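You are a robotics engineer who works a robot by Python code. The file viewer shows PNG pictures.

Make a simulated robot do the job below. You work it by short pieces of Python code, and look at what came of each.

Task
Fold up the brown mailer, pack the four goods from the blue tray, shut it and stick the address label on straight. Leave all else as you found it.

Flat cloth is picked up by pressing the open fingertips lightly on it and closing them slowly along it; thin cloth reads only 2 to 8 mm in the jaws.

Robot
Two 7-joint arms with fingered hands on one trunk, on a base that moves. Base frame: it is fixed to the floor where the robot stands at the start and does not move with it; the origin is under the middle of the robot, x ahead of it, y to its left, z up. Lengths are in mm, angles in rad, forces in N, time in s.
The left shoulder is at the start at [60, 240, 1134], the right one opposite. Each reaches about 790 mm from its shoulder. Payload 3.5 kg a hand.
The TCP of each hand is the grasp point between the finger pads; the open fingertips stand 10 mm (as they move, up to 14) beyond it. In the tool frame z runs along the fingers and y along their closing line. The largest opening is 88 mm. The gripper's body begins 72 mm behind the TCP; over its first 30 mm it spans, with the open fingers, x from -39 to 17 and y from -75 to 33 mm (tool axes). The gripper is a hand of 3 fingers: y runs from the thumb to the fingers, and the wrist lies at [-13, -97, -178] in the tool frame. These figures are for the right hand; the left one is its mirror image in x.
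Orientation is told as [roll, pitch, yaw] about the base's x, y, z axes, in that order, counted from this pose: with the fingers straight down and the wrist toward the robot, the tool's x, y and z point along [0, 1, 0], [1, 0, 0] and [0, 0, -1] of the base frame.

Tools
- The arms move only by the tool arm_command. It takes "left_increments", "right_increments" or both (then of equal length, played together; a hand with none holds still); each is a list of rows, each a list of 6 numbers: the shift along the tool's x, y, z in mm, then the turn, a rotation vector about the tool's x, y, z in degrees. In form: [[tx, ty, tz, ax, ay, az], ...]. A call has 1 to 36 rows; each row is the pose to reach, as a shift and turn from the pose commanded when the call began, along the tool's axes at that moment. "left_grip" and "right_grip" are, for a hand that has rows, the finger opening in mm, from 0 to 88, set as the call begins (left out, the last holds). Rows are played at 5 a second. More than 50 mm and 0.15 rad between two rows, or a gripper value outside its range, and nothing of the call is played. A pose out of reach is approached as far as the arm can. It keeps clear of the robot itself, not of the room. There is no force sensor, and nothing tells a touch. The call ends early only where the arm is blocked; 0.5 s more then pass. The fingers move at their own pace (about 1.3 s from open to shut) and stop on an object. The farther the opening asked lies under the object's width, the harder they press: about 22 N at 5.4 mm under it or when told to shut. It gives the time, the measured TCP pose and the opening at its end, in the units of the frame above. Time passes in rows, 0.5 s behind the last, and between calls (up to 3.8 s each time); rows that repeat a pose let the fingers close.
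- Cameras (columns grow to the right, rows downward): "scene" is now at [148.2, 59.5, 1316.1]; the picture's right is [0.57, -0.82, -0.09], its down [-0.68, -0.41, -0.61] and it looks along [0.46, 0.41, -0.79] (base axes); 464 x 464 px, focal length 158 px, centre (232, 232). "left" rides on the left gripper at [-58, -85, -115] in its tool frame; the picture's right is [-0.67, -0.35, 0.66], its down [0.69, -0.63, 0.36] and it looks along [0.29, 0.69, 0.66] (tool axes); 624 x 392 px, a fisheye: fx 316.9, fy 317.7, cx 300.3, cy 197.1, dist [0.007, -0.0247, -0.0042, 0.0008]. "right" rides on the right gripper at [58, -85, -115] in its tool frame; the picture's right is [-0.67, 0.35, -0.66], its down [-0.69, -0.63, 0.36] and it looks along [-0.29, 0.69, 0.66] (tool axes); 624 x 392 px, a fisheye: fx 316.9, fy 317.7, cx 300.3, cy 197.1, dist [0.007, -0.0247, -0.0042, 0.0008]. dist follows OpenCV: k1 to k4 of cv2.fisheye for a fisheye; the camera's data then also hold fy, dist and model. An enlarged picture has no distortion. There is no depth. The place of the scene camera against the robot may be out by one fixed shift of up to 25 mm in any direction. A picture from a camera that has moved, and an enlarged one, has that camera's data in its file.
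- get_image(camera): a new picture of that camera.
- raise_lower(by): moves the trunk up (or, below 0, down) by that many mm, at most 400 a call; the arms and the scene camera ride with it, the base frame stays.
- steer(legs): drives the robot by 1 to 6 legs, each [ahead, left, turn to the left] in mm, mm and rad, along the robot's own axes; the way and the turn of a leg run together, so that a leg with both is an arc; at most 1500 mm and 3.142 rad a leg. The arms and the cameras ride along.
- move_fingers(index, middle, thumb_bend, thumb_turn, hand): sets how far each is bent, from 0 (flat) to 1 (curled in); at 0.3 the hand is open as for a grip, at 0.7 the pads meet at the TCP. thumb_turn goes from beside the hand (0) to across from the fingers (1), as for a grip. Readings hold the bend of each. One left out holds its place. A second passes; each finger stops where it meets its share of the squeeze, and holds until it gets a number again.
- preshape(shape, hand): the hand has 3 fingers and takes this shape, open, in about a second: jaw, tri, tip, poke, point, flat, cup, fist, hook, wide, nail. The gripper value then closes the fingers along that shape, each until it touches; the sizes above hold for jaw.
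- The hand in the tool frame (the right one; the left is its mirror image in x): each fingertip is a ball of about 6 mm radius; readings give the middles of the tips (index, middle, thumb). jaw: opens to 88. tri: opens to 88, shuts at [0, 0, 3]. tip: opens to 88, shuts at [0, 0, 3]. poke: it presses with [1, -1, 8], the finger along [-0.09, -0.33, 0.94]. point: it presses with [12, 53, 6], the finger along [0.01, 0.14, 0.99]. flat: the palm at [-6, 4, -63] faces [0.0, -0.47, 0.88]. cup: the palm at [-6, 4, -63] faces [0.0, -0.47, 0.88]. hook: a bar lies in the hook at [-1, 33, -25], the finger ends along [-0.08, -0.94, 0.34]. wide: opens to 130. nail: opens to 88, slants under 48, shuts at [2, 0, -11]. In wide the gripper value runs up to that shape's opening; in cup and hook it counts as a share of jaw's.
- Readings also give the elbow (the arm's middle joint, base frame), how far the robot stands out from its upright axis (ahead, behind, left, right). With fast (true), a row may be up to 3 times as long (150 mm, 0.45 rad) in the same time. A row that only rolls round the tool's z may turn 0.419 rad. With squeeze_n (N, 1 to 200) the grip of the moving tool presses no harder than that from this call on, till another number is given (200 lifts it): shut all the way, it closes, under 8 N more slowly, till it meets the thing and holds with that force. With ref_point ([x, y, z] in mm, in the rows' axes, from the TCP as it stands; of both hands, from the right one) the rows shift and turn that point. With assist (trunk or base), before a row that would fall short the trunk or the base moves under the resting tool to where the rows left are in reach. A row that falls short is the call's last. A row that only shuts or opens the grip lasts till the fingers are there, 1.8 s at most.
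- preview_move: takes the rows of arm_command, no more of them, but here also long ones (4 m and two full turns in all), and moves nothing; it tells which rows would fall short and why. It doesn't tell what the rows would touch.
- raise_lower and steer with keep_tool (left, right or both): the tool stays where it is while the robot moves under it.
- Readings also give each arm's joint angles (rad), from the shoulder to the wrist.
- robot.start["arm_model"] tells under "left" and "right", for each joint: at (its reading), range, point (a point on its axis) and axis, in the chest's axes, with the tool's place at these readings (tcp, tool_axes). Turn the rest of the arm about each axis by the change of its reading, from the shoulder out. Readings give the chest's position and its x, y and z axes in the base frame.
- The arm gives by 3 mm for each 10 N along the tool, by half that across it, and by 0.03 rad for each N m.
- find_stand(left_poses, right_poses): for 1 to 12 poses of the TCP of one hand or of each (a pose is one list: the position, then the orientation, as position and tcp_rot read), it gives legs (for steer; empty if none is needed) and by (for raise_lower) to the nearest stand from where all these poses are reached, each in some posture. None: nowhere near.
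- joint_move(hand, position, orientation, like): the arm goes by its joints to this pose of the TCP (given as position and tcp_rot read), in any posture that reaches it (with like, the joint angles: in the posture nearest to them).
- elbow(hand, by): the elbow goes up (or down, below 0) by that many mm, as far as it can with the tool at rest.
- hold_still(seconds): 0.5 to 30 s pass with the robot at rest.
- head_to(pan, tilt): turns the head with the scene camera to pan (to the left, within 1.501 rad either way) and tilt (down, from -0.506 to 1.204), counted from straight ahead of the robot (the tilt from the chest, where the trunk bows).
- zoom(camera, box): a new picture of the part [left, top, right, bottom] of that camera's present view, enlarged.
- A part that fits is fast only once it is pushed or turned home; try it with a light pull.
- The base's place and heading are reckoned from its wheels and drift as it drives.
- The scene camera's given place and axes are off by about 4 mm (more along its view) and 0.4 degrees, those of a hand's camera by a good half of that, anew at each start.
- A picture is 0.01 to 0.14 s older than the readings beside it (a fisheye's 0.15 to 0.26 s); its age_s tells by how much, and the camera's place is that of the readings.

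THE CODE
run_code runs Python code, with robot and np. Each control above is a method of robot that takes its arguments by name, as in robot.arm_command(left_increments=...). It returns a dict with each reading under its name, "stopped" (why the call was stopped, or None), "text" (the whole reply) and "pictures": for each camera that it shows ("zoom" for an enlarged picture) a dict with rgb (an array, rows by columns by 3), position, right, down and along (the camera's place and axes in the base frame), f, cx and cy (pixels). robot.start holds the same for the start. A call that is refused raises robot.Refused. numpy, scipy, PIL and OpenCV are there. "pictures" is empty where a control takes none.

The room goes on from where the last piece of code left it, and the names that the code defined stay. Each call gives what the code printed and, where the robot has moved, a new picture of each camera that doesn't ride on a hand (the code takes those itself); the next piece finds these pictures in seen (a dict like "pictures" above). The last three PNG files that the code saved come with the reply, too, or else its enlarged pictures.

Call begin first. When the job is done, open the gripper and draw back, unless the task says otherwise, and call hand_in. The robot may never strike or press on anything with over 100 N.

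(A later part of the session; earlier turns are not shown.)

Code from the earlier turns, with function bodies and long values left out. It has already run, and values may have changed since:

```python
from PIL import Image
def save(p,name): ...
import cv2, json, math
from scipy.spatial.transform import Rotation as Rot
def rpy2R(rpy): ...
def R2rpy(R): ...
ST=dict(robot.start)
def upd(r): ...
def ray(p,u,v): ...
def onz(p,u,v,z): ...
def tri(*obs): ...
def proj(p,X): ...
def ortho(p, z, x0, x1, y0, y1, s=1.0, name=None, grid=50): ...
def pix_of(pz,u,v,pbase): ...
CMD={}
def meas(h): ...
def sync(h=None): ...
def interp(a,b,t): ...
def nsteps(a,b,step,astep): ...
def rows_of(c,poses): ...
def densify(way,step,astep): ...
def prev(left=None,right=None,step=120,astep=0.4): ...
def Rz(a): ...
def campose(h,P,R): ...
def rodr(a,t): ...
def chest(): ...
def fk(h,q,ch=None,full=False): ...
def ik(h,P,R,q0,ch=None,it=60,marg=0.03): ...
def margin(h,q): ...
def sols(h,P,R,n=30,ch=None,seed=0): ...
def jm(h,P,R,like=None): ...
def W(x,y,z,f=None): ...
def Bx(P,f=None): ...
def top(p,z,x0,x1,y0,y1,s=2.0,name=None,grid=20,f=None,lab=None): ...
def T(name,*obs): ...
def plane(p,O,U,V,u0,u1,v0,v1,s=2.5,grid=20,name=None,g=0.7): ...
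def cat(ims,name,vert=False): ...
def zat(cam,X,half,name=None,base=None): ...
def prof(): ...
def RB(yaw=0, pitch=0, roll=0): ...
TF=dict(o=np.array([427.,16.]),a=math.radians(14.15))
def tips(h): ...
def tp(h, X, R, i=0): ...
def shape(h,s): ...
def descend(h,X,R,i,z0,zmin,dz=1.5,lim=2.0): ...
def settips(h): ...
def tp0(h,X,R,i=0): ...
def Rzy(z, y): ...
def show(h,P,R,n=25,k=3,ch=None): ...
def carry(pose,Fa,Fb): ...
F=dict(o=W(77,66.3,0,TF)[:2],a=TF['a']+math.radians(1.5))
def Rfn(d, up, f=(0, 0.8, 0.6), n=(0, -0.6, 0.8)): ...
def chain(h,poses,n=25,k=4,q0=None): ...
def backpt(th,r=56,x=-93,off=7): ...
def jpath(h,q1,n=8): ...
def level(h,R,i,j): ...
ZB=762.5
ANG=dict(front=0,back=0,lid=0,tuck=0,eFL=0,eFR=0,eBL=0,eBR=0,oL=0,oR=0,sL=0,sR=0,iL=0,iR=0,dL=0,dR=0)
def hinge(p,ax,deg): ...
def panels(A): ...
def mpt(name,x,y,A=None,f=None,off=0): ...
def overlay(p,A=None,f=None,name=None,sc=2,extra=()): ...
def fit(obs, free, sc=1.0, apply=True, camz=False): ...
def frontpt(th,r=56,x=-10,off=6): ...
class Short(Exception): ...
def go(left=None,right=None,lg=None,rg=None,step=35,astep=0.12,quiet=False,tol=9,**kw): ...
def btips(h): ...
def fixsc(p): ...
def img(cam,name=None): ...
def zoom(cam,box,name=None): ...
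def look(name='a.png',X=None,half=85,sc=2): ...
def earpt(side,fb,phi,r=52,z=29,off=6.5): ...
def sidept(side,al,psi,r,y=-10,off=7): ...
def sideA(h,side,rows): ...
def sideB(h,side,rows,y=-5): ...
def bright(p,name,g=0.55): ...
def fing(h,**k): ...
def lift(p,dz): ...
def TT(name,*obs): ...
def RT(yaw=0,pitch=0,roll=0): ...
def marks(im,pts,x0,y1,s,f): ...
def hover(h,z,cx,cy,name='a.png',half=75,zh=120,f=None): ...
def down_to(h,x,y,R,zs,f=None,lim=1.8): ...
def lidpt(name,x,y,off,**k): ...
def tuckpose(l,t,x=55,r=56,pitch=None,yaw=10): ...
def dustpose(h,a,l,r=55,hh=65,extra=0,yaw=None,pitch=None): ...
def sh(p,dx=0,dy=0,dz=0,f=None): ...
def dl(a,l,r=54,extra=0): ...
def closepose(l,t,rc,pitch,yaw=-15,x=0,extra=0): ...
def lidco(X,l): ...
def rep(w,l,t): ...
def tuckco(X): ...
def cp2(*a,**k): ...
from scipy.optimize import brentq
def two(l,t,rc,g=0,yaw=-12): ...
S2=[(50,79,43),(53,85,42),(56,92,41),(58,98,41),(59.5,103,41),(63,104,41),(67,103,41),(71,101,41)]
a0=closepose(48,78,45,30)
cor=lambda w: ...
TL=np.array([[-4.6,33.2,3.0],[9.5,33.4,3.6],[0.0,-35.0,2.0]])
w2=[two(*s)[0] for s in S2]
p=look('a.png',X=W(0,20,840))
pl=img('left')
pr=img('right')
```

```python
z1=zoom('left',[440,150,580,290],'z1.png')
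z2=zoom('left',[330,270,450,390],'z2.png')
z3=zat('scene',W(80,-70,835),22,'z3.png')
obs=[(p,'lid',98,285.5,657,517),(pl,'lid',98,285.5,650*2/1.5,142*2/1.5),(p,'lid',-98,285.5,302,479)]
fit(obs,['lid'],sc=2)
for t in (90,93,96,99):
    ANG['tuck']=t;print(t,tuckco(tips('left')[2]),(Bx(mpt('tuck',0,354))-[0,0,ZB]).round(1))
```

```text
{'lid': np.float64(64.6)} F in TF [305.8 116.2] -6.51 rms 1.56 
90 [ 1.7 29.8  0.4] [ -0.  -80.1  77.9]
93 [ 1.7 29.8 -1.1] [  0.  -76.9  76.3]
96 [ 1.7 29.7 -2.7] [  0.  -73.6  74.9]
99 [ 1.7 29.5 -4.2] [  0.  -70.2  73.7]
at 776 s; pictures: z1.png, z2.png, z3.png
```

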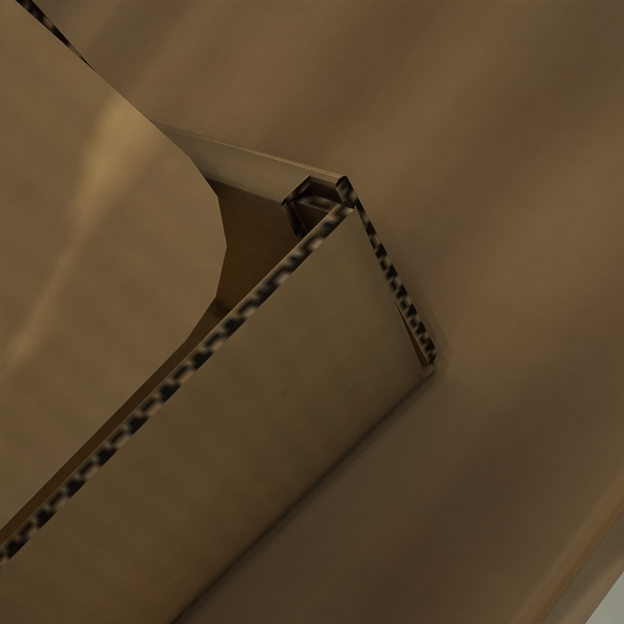

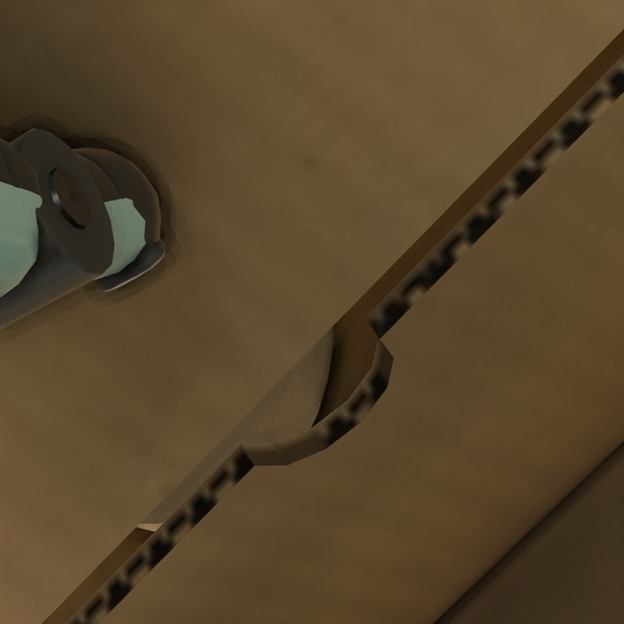

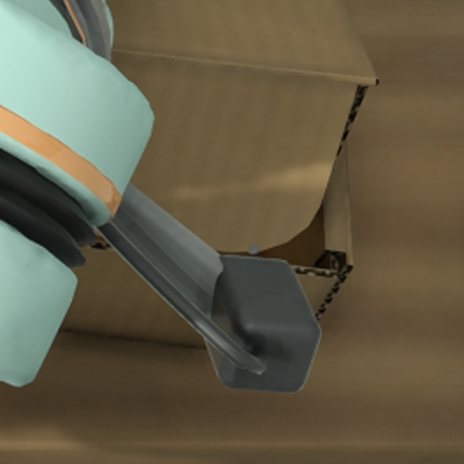

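```python
print(Bx(z2['position'])-[0,0,ZB])
def ryz(pic,u,v):
    o,d=ray(pic,u,v);o2=Bx(o)-[0,0,ZB];d2=Rz(-F['a'])@d;return o2,d2
for nm,pic,uv in [('tuck edge',z2,(480,176)),('wall inner top',z2,(492,190)),('wall outer top',z2,(505,208)),('wall foot',z2,(530,532)),('tuck edge z1',z1,(100,430)),('wall inner z1',z1,(108,440))]:
    o,d=ryz(pic,*uv);print(nm,[(o+d*(z-o[2])/d[2]).round(1).tolist() for z in ((72.5,68,76) if 'foot' not in nm else (-1.5,))])
for l in (63,64.6,66):
  for t in (96,99,102,105):
    print(l,t,(Bx(lidpt('tuck',0,354,-1.5,lid=l,tuck=t))-[0,0,ZB]).round(1))
```

```text
[  41.345 -155.118  211.9  ]
tuck edge [[28.3, -73.0, 72.5], [27.9, -70.3, 68.0], [28.6, -75.0, 76.0]]
wall inner top [[28.1, -75.1, 72.5], [27.6, -72.5, 68.0], [28.4, -77.1, 76.0]]
wall outer top [[27.6, -77.5, 72.5], [27.2, -75.0, 68.0], [28.0, -79.4, 76.0]]
wall foot [[-12.6, -71.2, -1.5]]
tuck edge z1 [[50.2, -73.8, 72.5], [50.5, -71.2, 68.0], [50.0, -75.8, 76.0]]
wall inner z1 [[49.6, -76.0, 72.5], [49.9, -73.5, 68.0], [49.4, -78.0, 76.0]]
63 96 [ -0.  -74.9  79.6]
63 99 [  0.  -71.6  78.2]
63 102 [ -0.  -68.2  77. ]
63 105 [  0.  -64.8  75.9]
64.6 96 [ -0.  -75.   75.4]
64.6 99 [  0.  -71.7  74.1]
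64.6 102 [  0.  -68.3  73. ]
64.6 105 [ -0.  -64.8  72. ]
66 96 [  0.  -75.   71.8]
66 99 [ -0.  -71.6  70.5]
66 102 [  0.  -68.2  69.5]
66 105 [  0.  -64.7  68.6]
at 776 s; pictures: none, as the robot has not moved
```

```python
def about_hinge(w,deg):
    H=mpt('lid',0,145.5);ax=Rz(F['a'])@np.array([1.,0,0]);Q=Rot.from_rotvec(ax*math.radians(deg)).as_matrix()
    return (H+Q@(w[0]-H),Q@w[1])
C0=sh(CMD['left'],0,1.5,0.5)
go(left=[C0,about_hinge(C0,2),about_hinge(C0,5)],step=2.5,astep=0.02)
robot.hold_still(seconds=0.5)
ANG.update(lid=69,tuck=100)
pl=img('left');overlay(pl,name='l.png',sc=1.5,extra=tips('left'))
z1=zoom('left',[400,150,600,350],'z1.png')
print(btips('left'),btips('right'),ST['left_fingertips'])
```

```text
left box [  6.6 -35.5 879.1] err [-0.3 -3.7  2.3] 0.007 grip 51.7 qmarg 0.54 t 778.1
[[ 18.1  -5.9 124.5]
 [  4.6  -2.4 125.5]
 [ -0.3 -65.4 103.6]] [[-41.2  84.9  50.2]
 [-40.3  99.8  51.7]
 [ 46.6  83.   52.5]] [[-5.1, 32.2, 3.3], [8.9, 33.1, 2.8], [0.5, -33.3, 1.7]]
at 779 s; pictures: scene, l.png, z1.png
```

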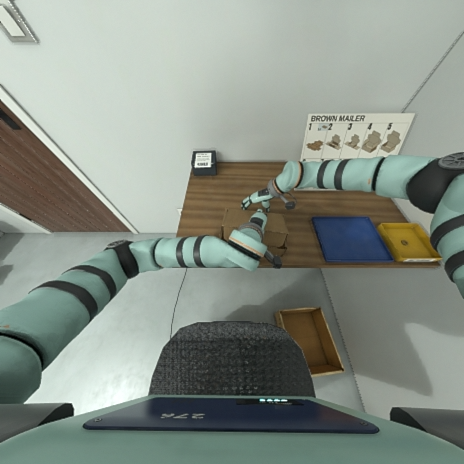

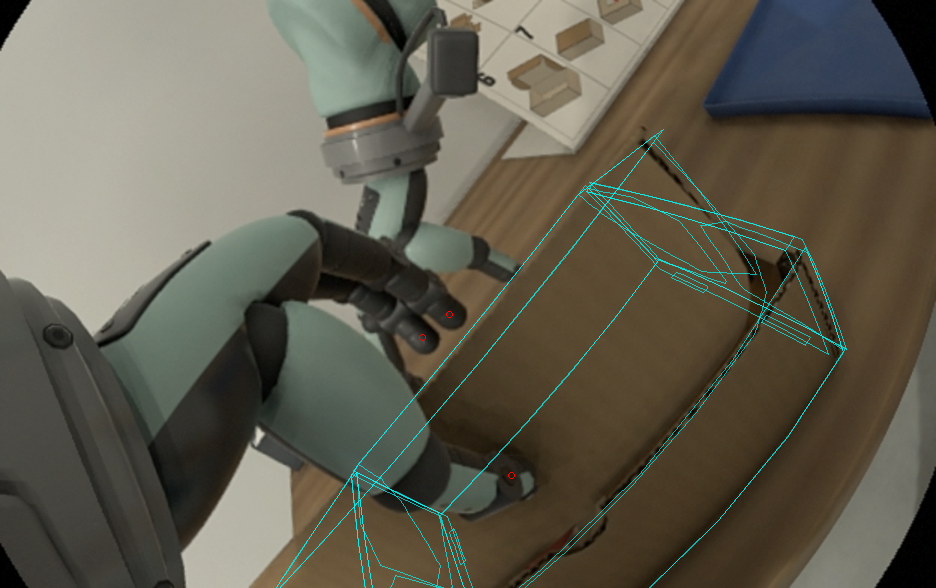

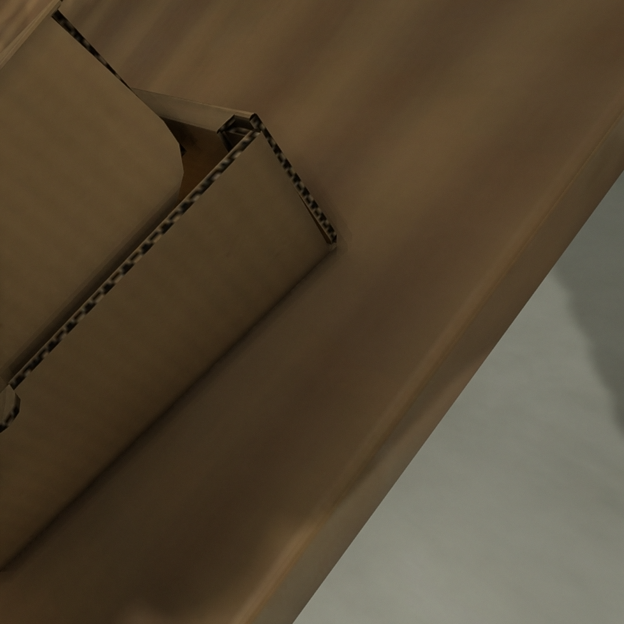

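```python
z2=zoom('left',[320,280,440,392],'z2.png')
z3=zoom('left',[460,140,560,240],'z3.png')
p=look('a.png',X=W(0,-20,840),half=60,sc=2)
```

```text
at 780 s; pictures: z2.png, z3.png, a.png
```

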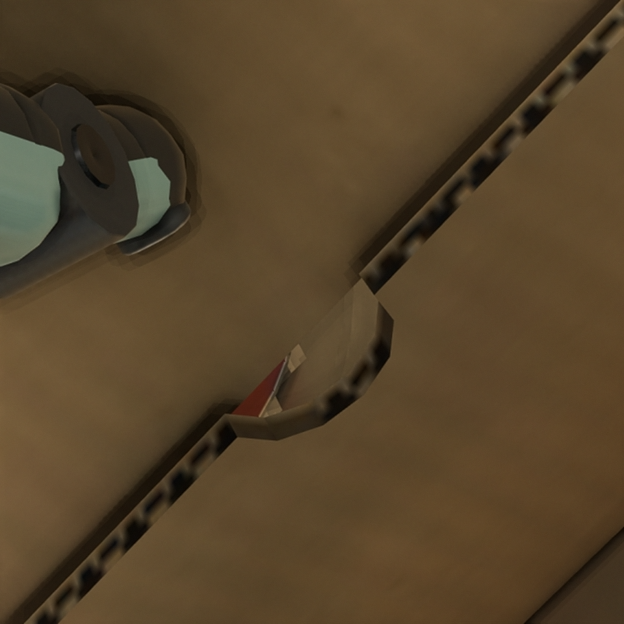

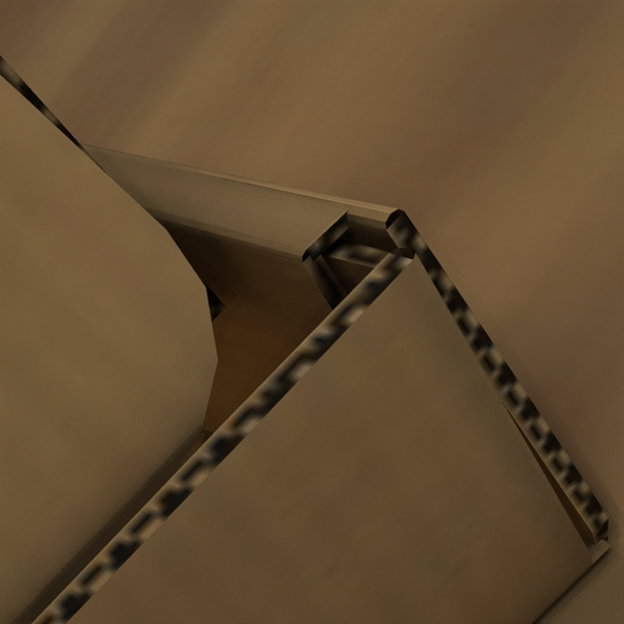

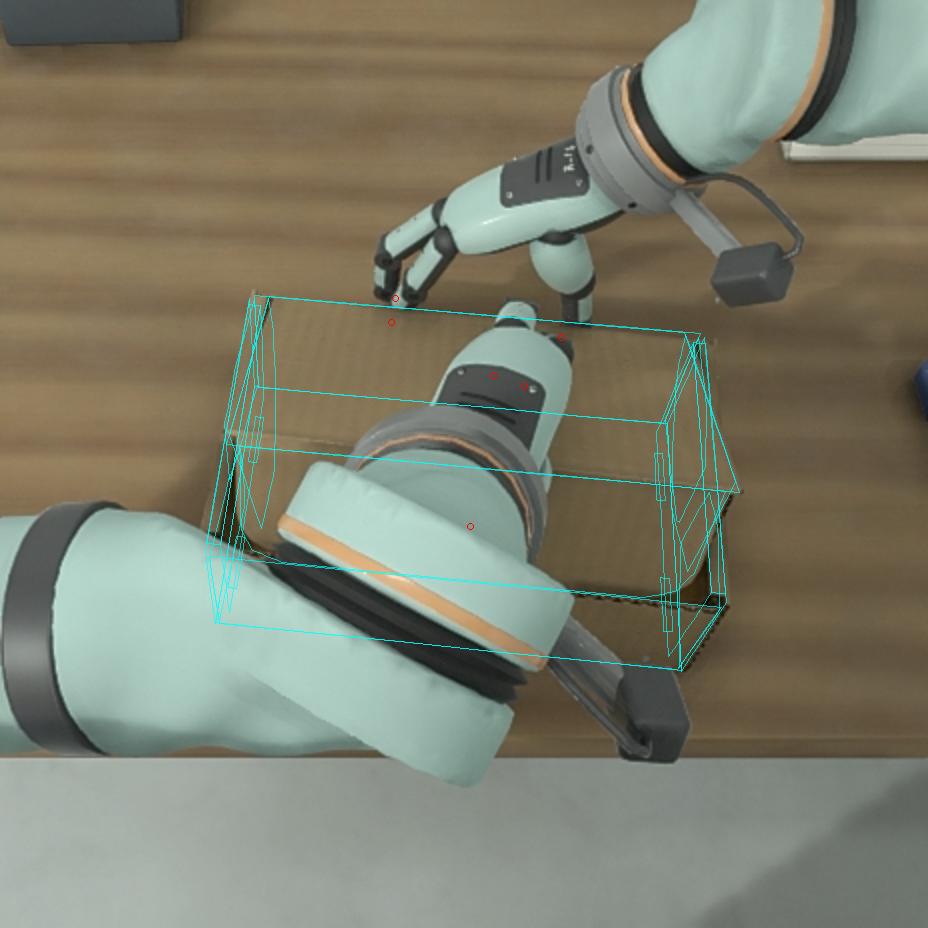

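```python
go(left=[sh(about_hinge(C0,9),0,-0.5,0),sh(about_hinge(C0,13),0,-1.5,0)],step=3,astep=0.025)
robot.hold_still(seconds=0.5)
ANG.update(lid=75,tuck=99)
pl=img('left');overlay(pl,name='l.png',sc=1.5,extra=tips('left'))
z1=zoom('left',[340,150,580,390],'z1.png')
p=look('a.png',X=W(0,-20,840),half=60,sc=2)
print(btips('left'),btips('right'),ST['left_fingertips'])
```

```text
left box [  7.6 -40.7 862.8] err [ 0.7 -2.6  1.4] 0.008 grip 55.7 qmarg 0.53 t 781.4
[[ 19.  -12.4 112.3]
 [  5.4  -9.2 113.8]
 [  0.6 -68.1  82.5]] [[-40.1  86.   52.1]
 [-40.4  99.6  51.4]
 [ 46.5  82.8  52.2]] [[-5.1, 32.2, 3.3], [8.9, 33.1, 2.8], [0.7, -33.3, 2.4]]
at 783 s; pictures: scene, l.png, z1.png, a.png
```

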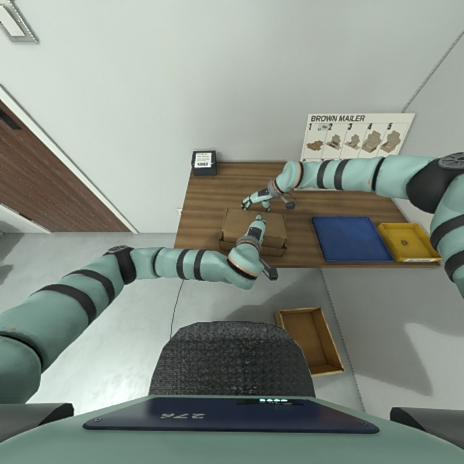

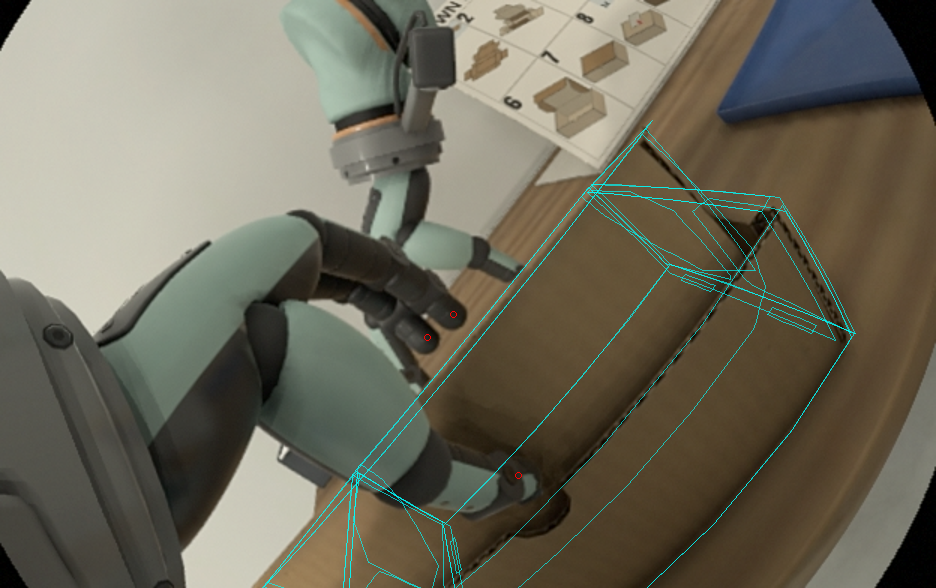

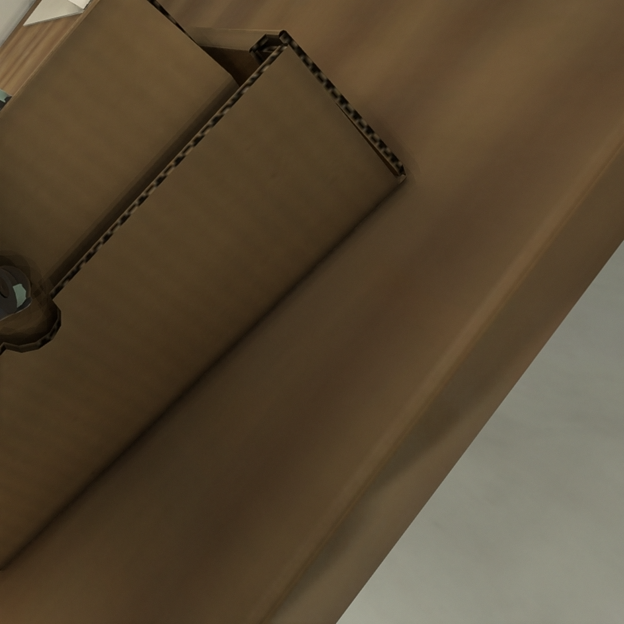

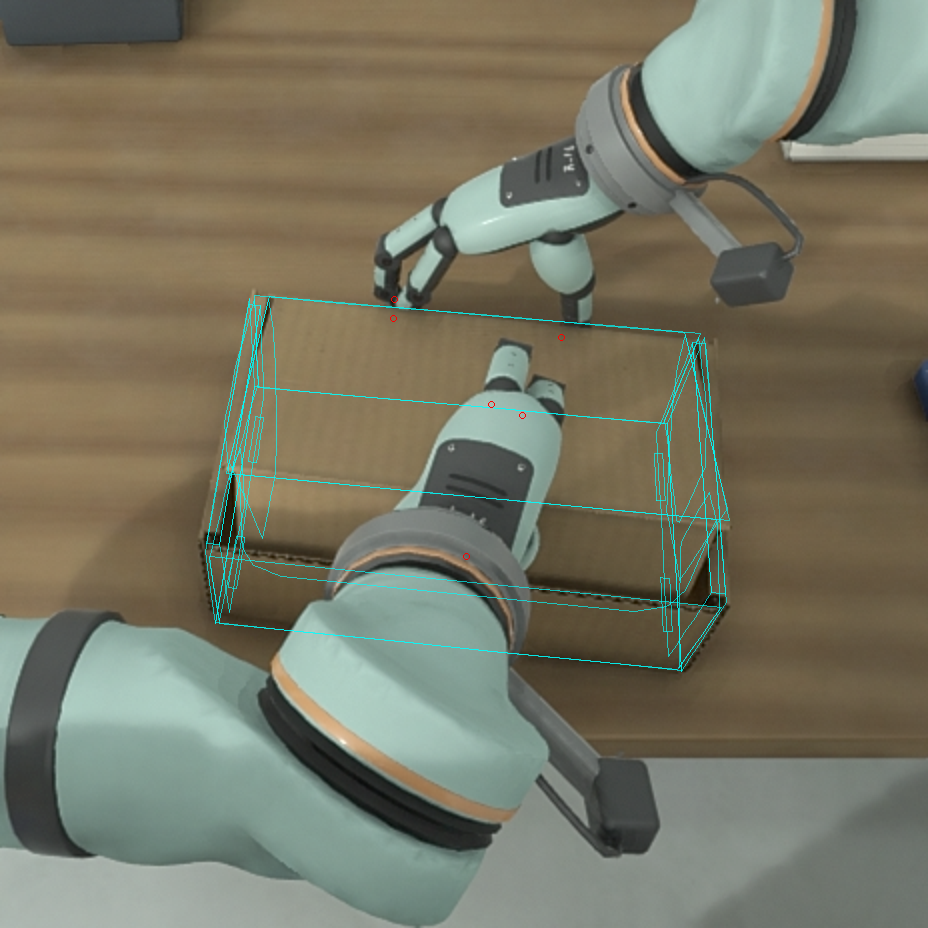

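```python
C1=CMD['left']
go(left=[sh(C1,0,-10,3),sh(C1,0,-24,5)],step=5)
print(btips('left'))
C2=CMD['left']
go(left=[sh(C2,0,-3,-12),sh(C2,0,-5,-24)],step=4)
robot.hold_still(seconds=0.5)
ANG.update(lid=86,tuck=92)
pl=img('left');overlay(pl,name='l.png',sc=1.5,extra=tips('left'))
p=look('a.png',X=W(0,-20,840),half=60,sc=2)
print(btips('left'),btips('right'),ST['left_fingertips'])
```

```text
left box [  7.4 -62.5 867.6] err [ 0.5 -0.4  1.2] 0.006 grip 54.2 qmarg 0.46 t 786.9
[[ 18.8 -34.3 117.3]
 [  5.3 -31.  118.8]
 [  0.6 -90.9  86.8]]
left box [  7.7 -67.8 843.3] err [ 0.8 -0.7  0.9] 0.006 grip 54.9 qmarg 0.5 t 789.1
[[ 19.4 -39.2  93.7]
 [  5.6 -36.3  94.5]
 [  0.9 -96.2  62.5]] [[-37.4  85.1  50.8]
 [-40.7  99.3  51.4]
 [ 50.4  83.1  52.3]] [[-5.2, 32.9, 2.9], [8.9, 33.1, 2.8], [0.2, -34.4, 2.2]]
at 790 s; pictures: scene, l.png, a.png
```

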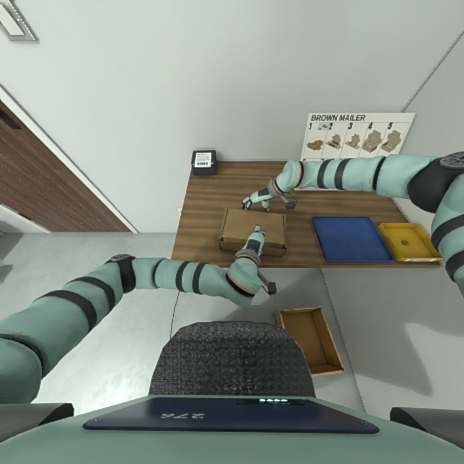

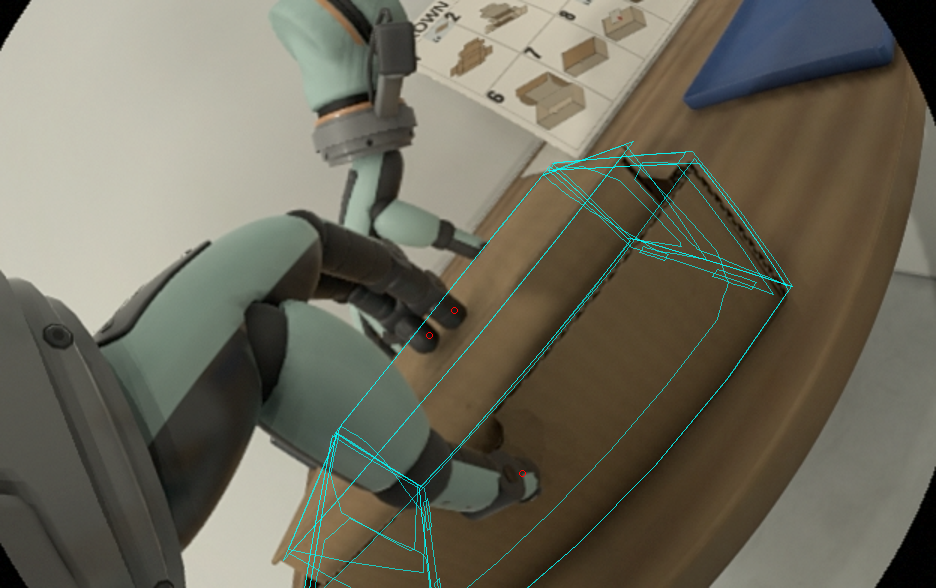

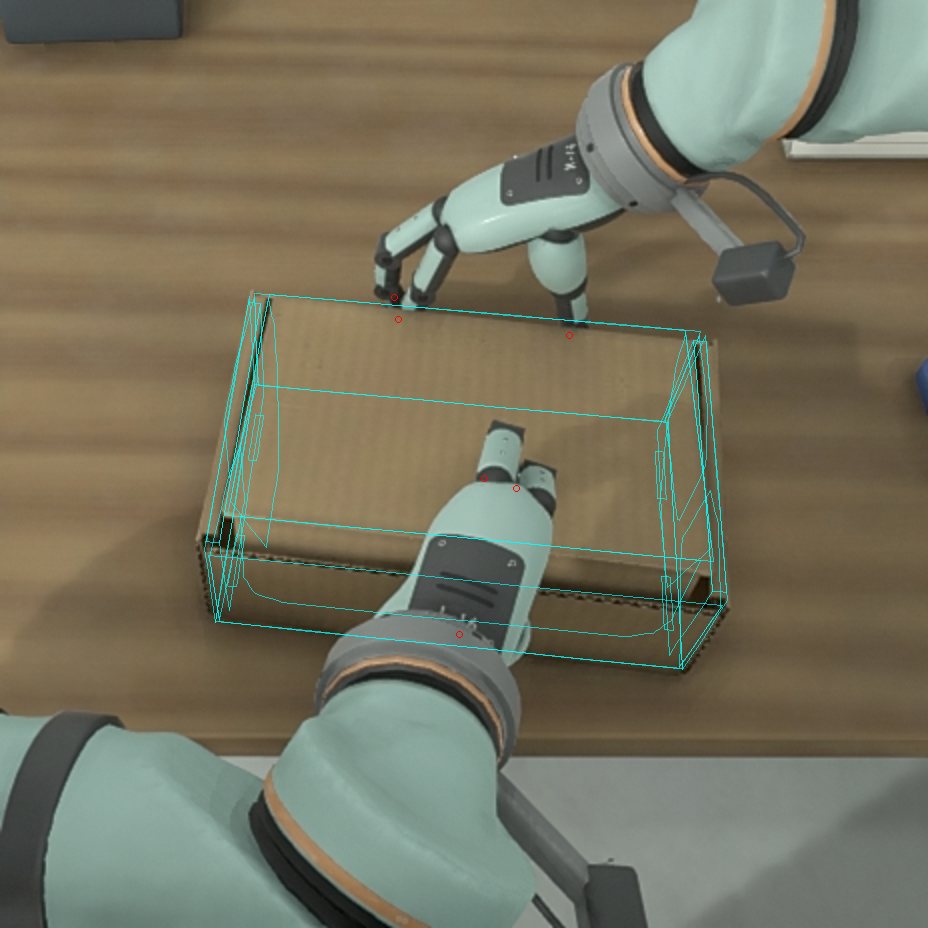

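```python
go(right=[sh(CMD['right'],0,12,0),sh(CMD['right'],20,35,60)],step=15)
for dz in (-30,-35,-39,-42,-45):
    go(left=sh(C2,0,-5,dz),step=4);print(btips('left').round(1).tolist())
ANG.update(lid=92.5,tuck=84)
pl=img('left');overlay(pl,name='l.png',sc=1.5,extra=tips('left'))
p=look('a.png',X=W(0,-20,840),half=60,sc=2)
```

```text
right box [ 23.4 122.  875.8] err [-0.6  0.  -0.7] 0.002 grip 80.6 qmarg 0.81 t 792.0
left box [  7.6 -68.6 836.5] err [ 0.7 -1.5  0.1] 0.006 grip 54.8 qmarg 0.51 t 793.1
[[19.2, -39.4, 86.7], [5.5, -37.1, 87.7], [0.7, -97.0, 55.7]]
left box [  7.8 -67.7 832.6] err [ 0.9 -0.6  1.2] 0.006 grip 55.3 qmarg 0.52 t 793.7
[[19.5, -38.6, 82.8], [5.7, -36.2, 83.8], [1.0, -96.1, 51.8]]
left box [  7.7 -68.7 829.4] err [ 0.8 -1.6  2. ] 0.006 grip 54.8 qmarg 0.53 t 794.3
[[19.4, -39.6, 79.6], [5.7, -37.2, 80.6], [0.9, -97.1, 48.6]]
left box [  7.7 -67.7 825.6] err [ 0.8 -0.6  1.2] 0.006 grip 55.1 qmarg 0.54 t 794.8
[[19.4, -38.6, 75.8], [5.3, -34.2, 76.0], [0.9, -96.1, 44.8]]
left box [  7.8 -69.5 824.6] err [ 0.9 -2.4  3.2] 0.011 grip 55.7 qmarg 0.54 t 795.5
[[19.5, -40.5, 75.0], [5.4, -37.0, 76.0], [1.0, -97.8, 43.6]]
at 795 s; pictures: scene, l.png, a.png
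```

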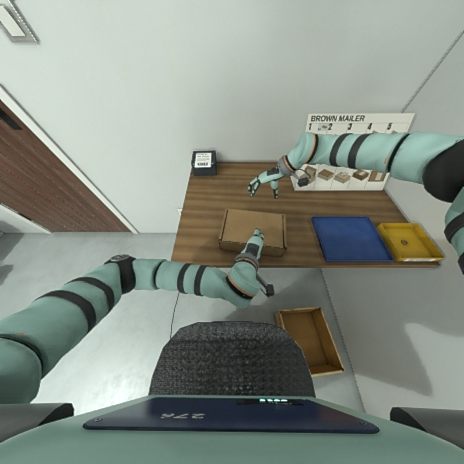

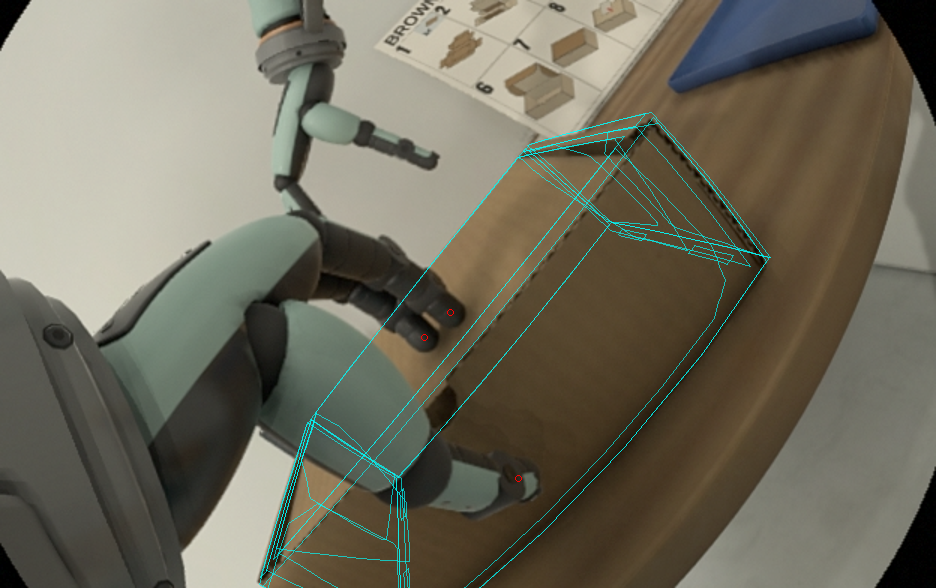

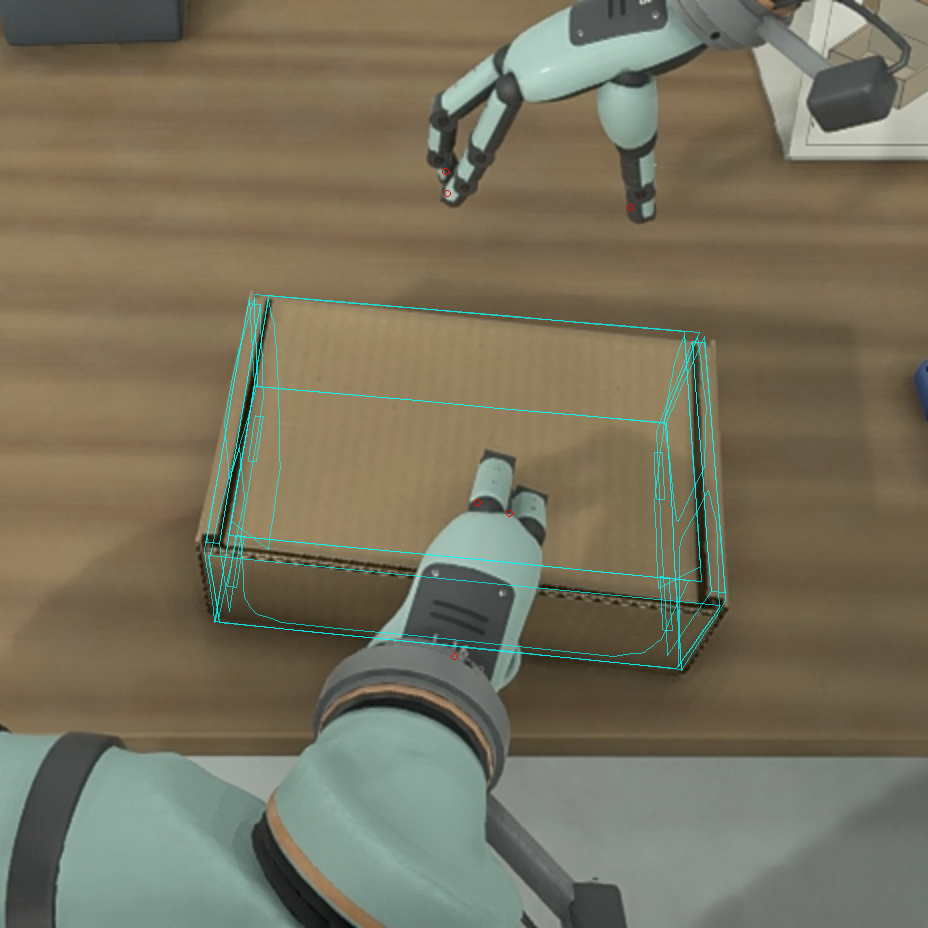

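```python
go(left=[sh(C2,0,-5,-30),sh(C2,0,-8,-10)],step=5)
robot.hold_still(seconds=0.5)
pl=img('left');overlay(pl,name='l0.png',sc=1.5,extra=tips('left'))
upd(robot.hold_still(seconds=15))
pl=img('left');overlay(pl,name='l.png',sc=1.5,extra=tips('left'))
p=look('a.png',X=W(0,-20,840),half=60,sc=2)
print(btips('left'))
```

```text
left box [  7.8 -70.4 856.2] err [ 0.9 -0.3 -0.2] 0.005 grip 54.4 qmarg 0.46 t 797.5
[[ 18.9 -41.8 108. ]
 [  5.4 -39.5 109.7]
 [  0.4 -99.4  77.1]]
at 813 s; pictures: scene, l0.png, l.png, a.png
```

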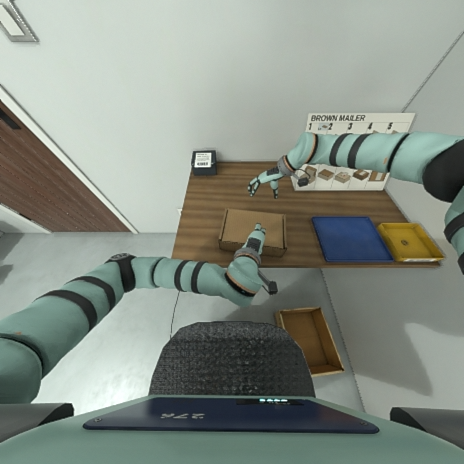

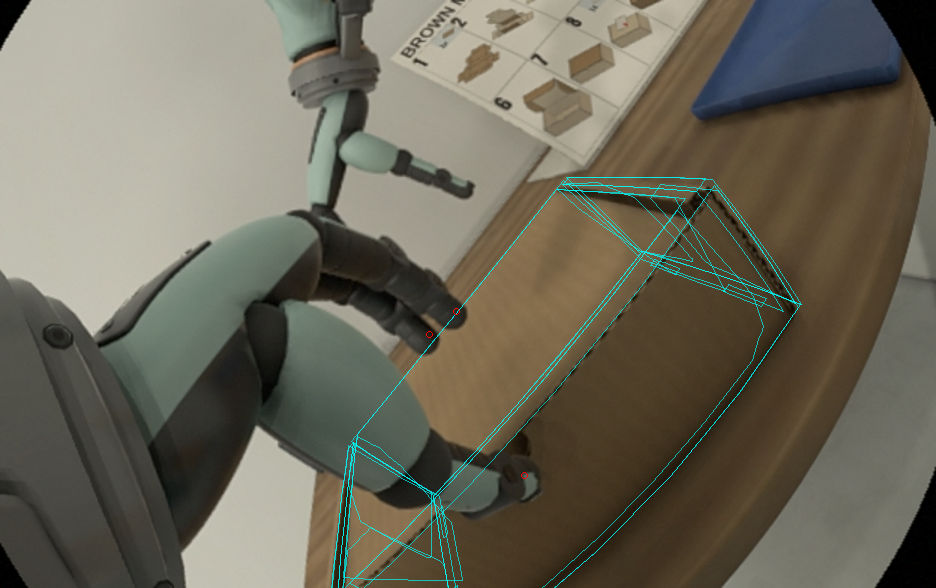

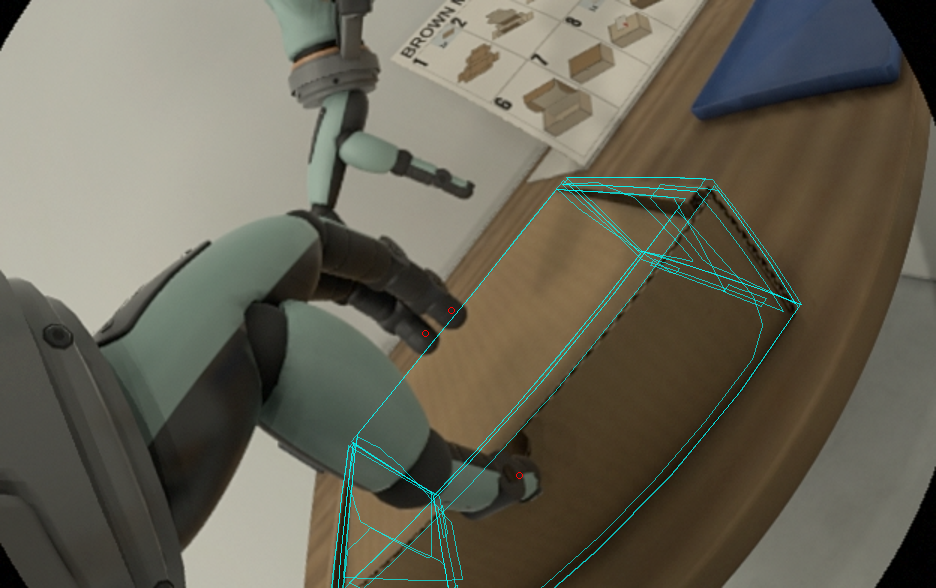

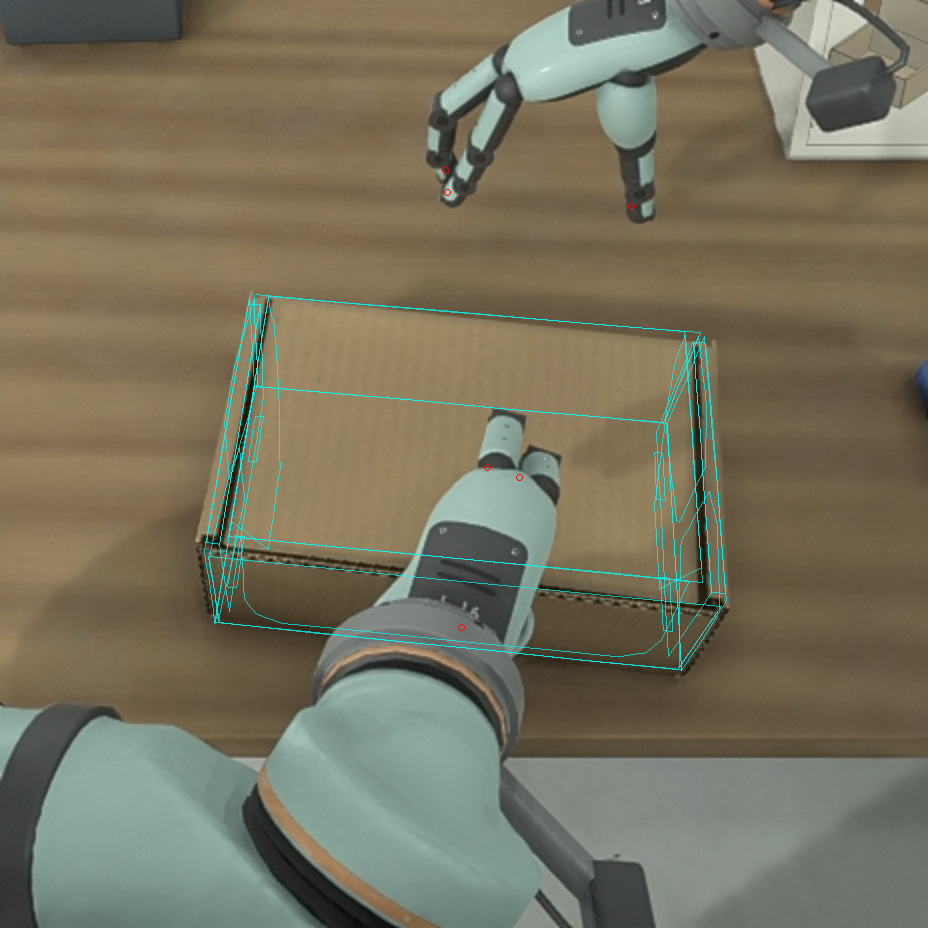

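```python
go(left=[sh(C2,0,-8,60),sh(C2,-230,60,130)],right=[sh(CMD['right'],0,-20,50),sh(CMD['right'],200,-190,90)],step=30)
robot.hold_still(seconds=0.5)
ps=img('scene')
zp=zat('scene',W(80,540,850,TF),28,'zp.png')
zc=zoom('scene',[340,155,400,200],'zc.png')
p=look('a.png',X=W(0,0,820),half=50,sc=2)
```

```text
left box [-223.2   -3.3  996.8] err [-0.1 -1.2  0.4] 0.006 grip 54.4 qmarg 0.15 t 816.4
right box [224.  -68.5 966.6] err [-0.  -0.5  0.1] 0.002 grip 80.7 qmarg 0.43 t 816.4
at 817 s; pictures: scene, zp.png, zc.png, a.png
```

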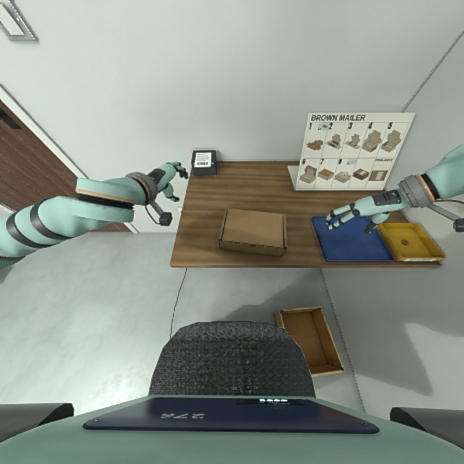

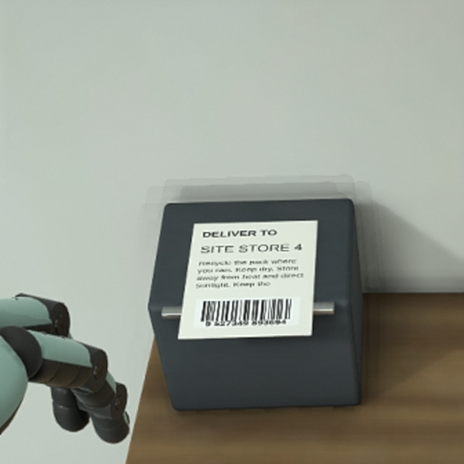

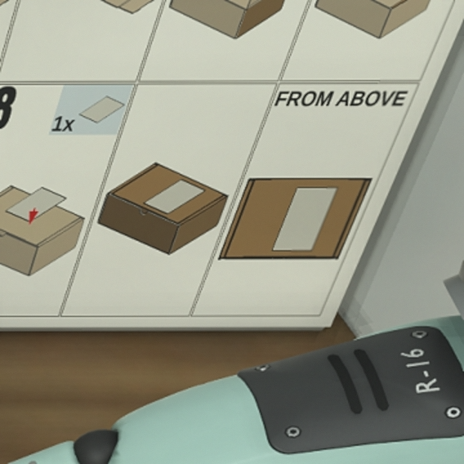

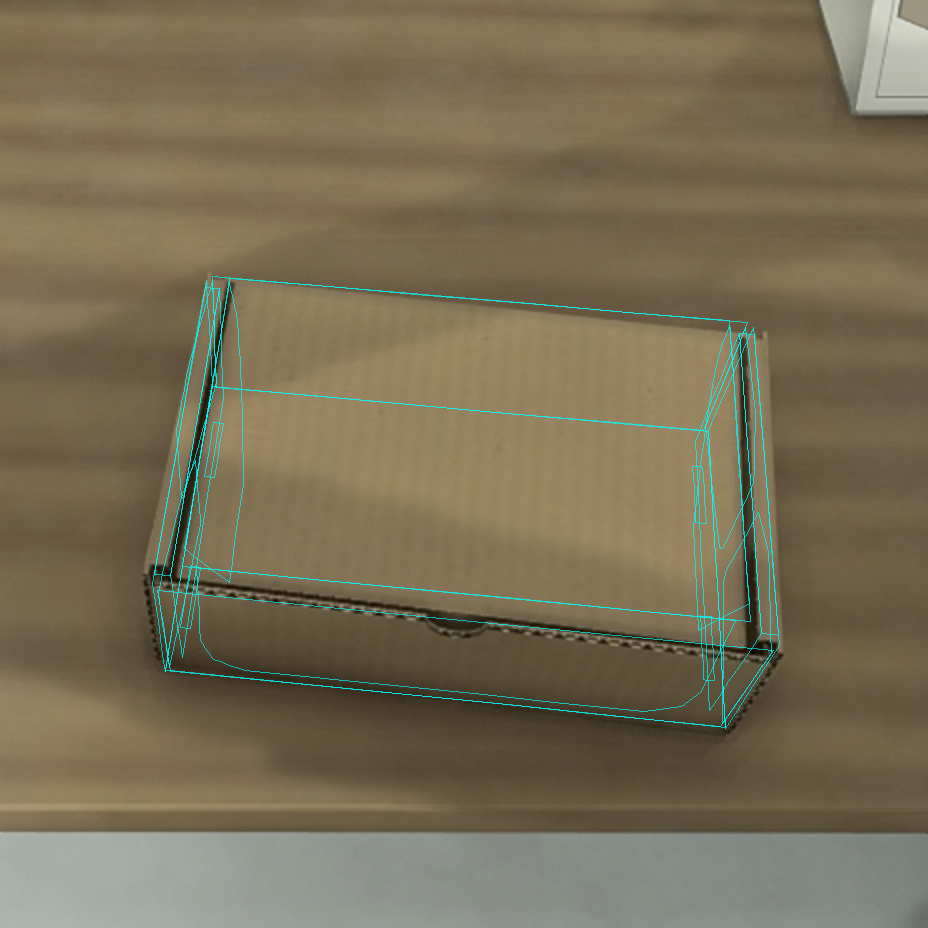

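```python
zc=zoom('scene',[364,168,392,196],'zc0.png')
im=Image.fromarray(zc['rgb']).resize((928,928),Image.BICUBIC);im.save('zc.png')
print(Bx(ps['position'],TF))
```

```text
[ 227.975 -204.715 1305.1  ]
at 817 s; pictures: zc0.png, zc.png
```

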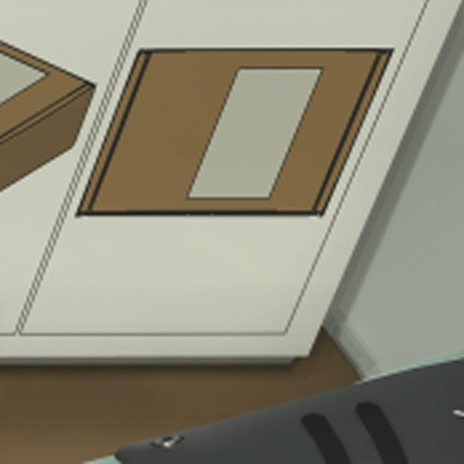

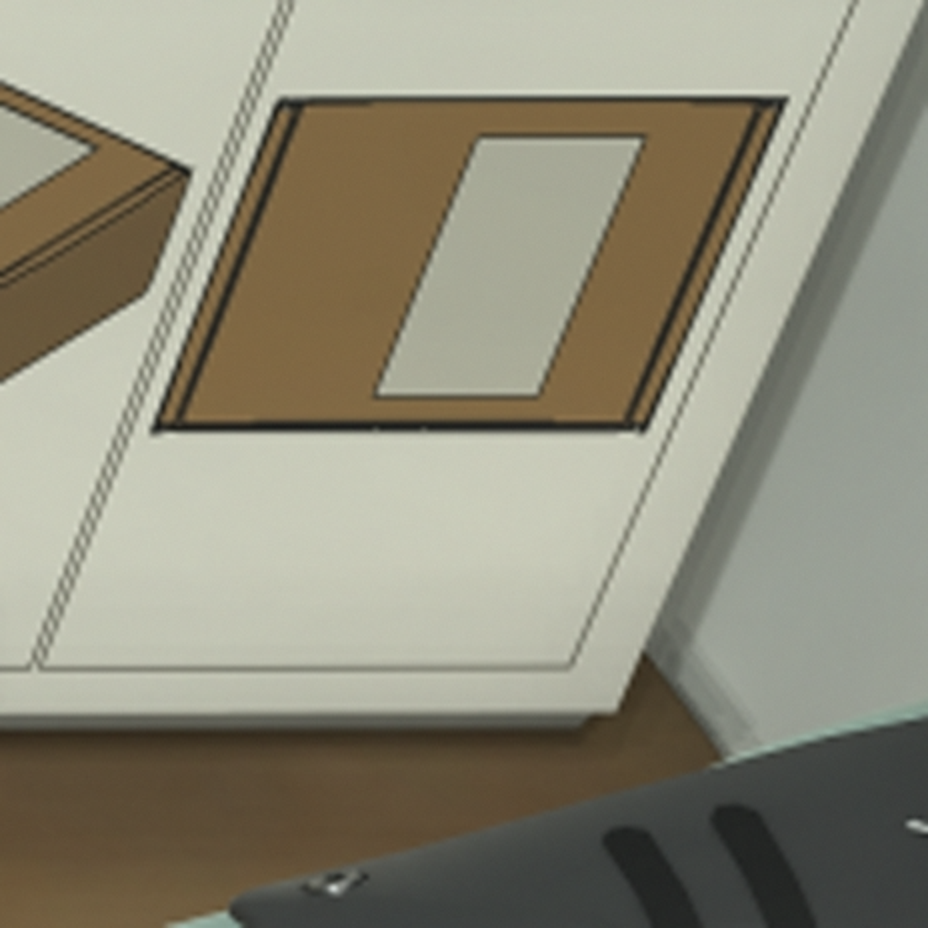

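```python
Hh=cv2.getPerspectiveTransform(np.float32([[278,98],[787,98],[644,432],[152,432]]),np.float32([[-114.5,74],[114.5,74],[114.5,-74],[-114.5,-74]]))
L=cv2.perspectiveTransform(np.float32([[[478,135],[647,135],[542,397],[375,396]]]),Hh)[0];print(L,L.mean(0))
pl=img('left','l.png')
print(Bx(pl['position'],TF),Rz(-TF['a'])@pl['along'])
zl=zat('left',W(80,540,850,TF),50,'zl.png')
print(np.round(ST['left_joint angles'],2),Bx(meas('left')[0],TF))
```

```text
[[-17.882  58.094]
 [ 58.433  58.094]
 [ 60.246 -58.013]
 [-17.388 -57.558]] [20.852  0.154]
[ 101.83    -5.562 1053.9  ] [ 0.004  0.971 -0.238]
[ 0.89  1.1  -0.7   2.36  0.8  -1.42  1.46] [ 83.634 138.249 996.8  ]
at 817 s; pictures: l.png, zl.png
```

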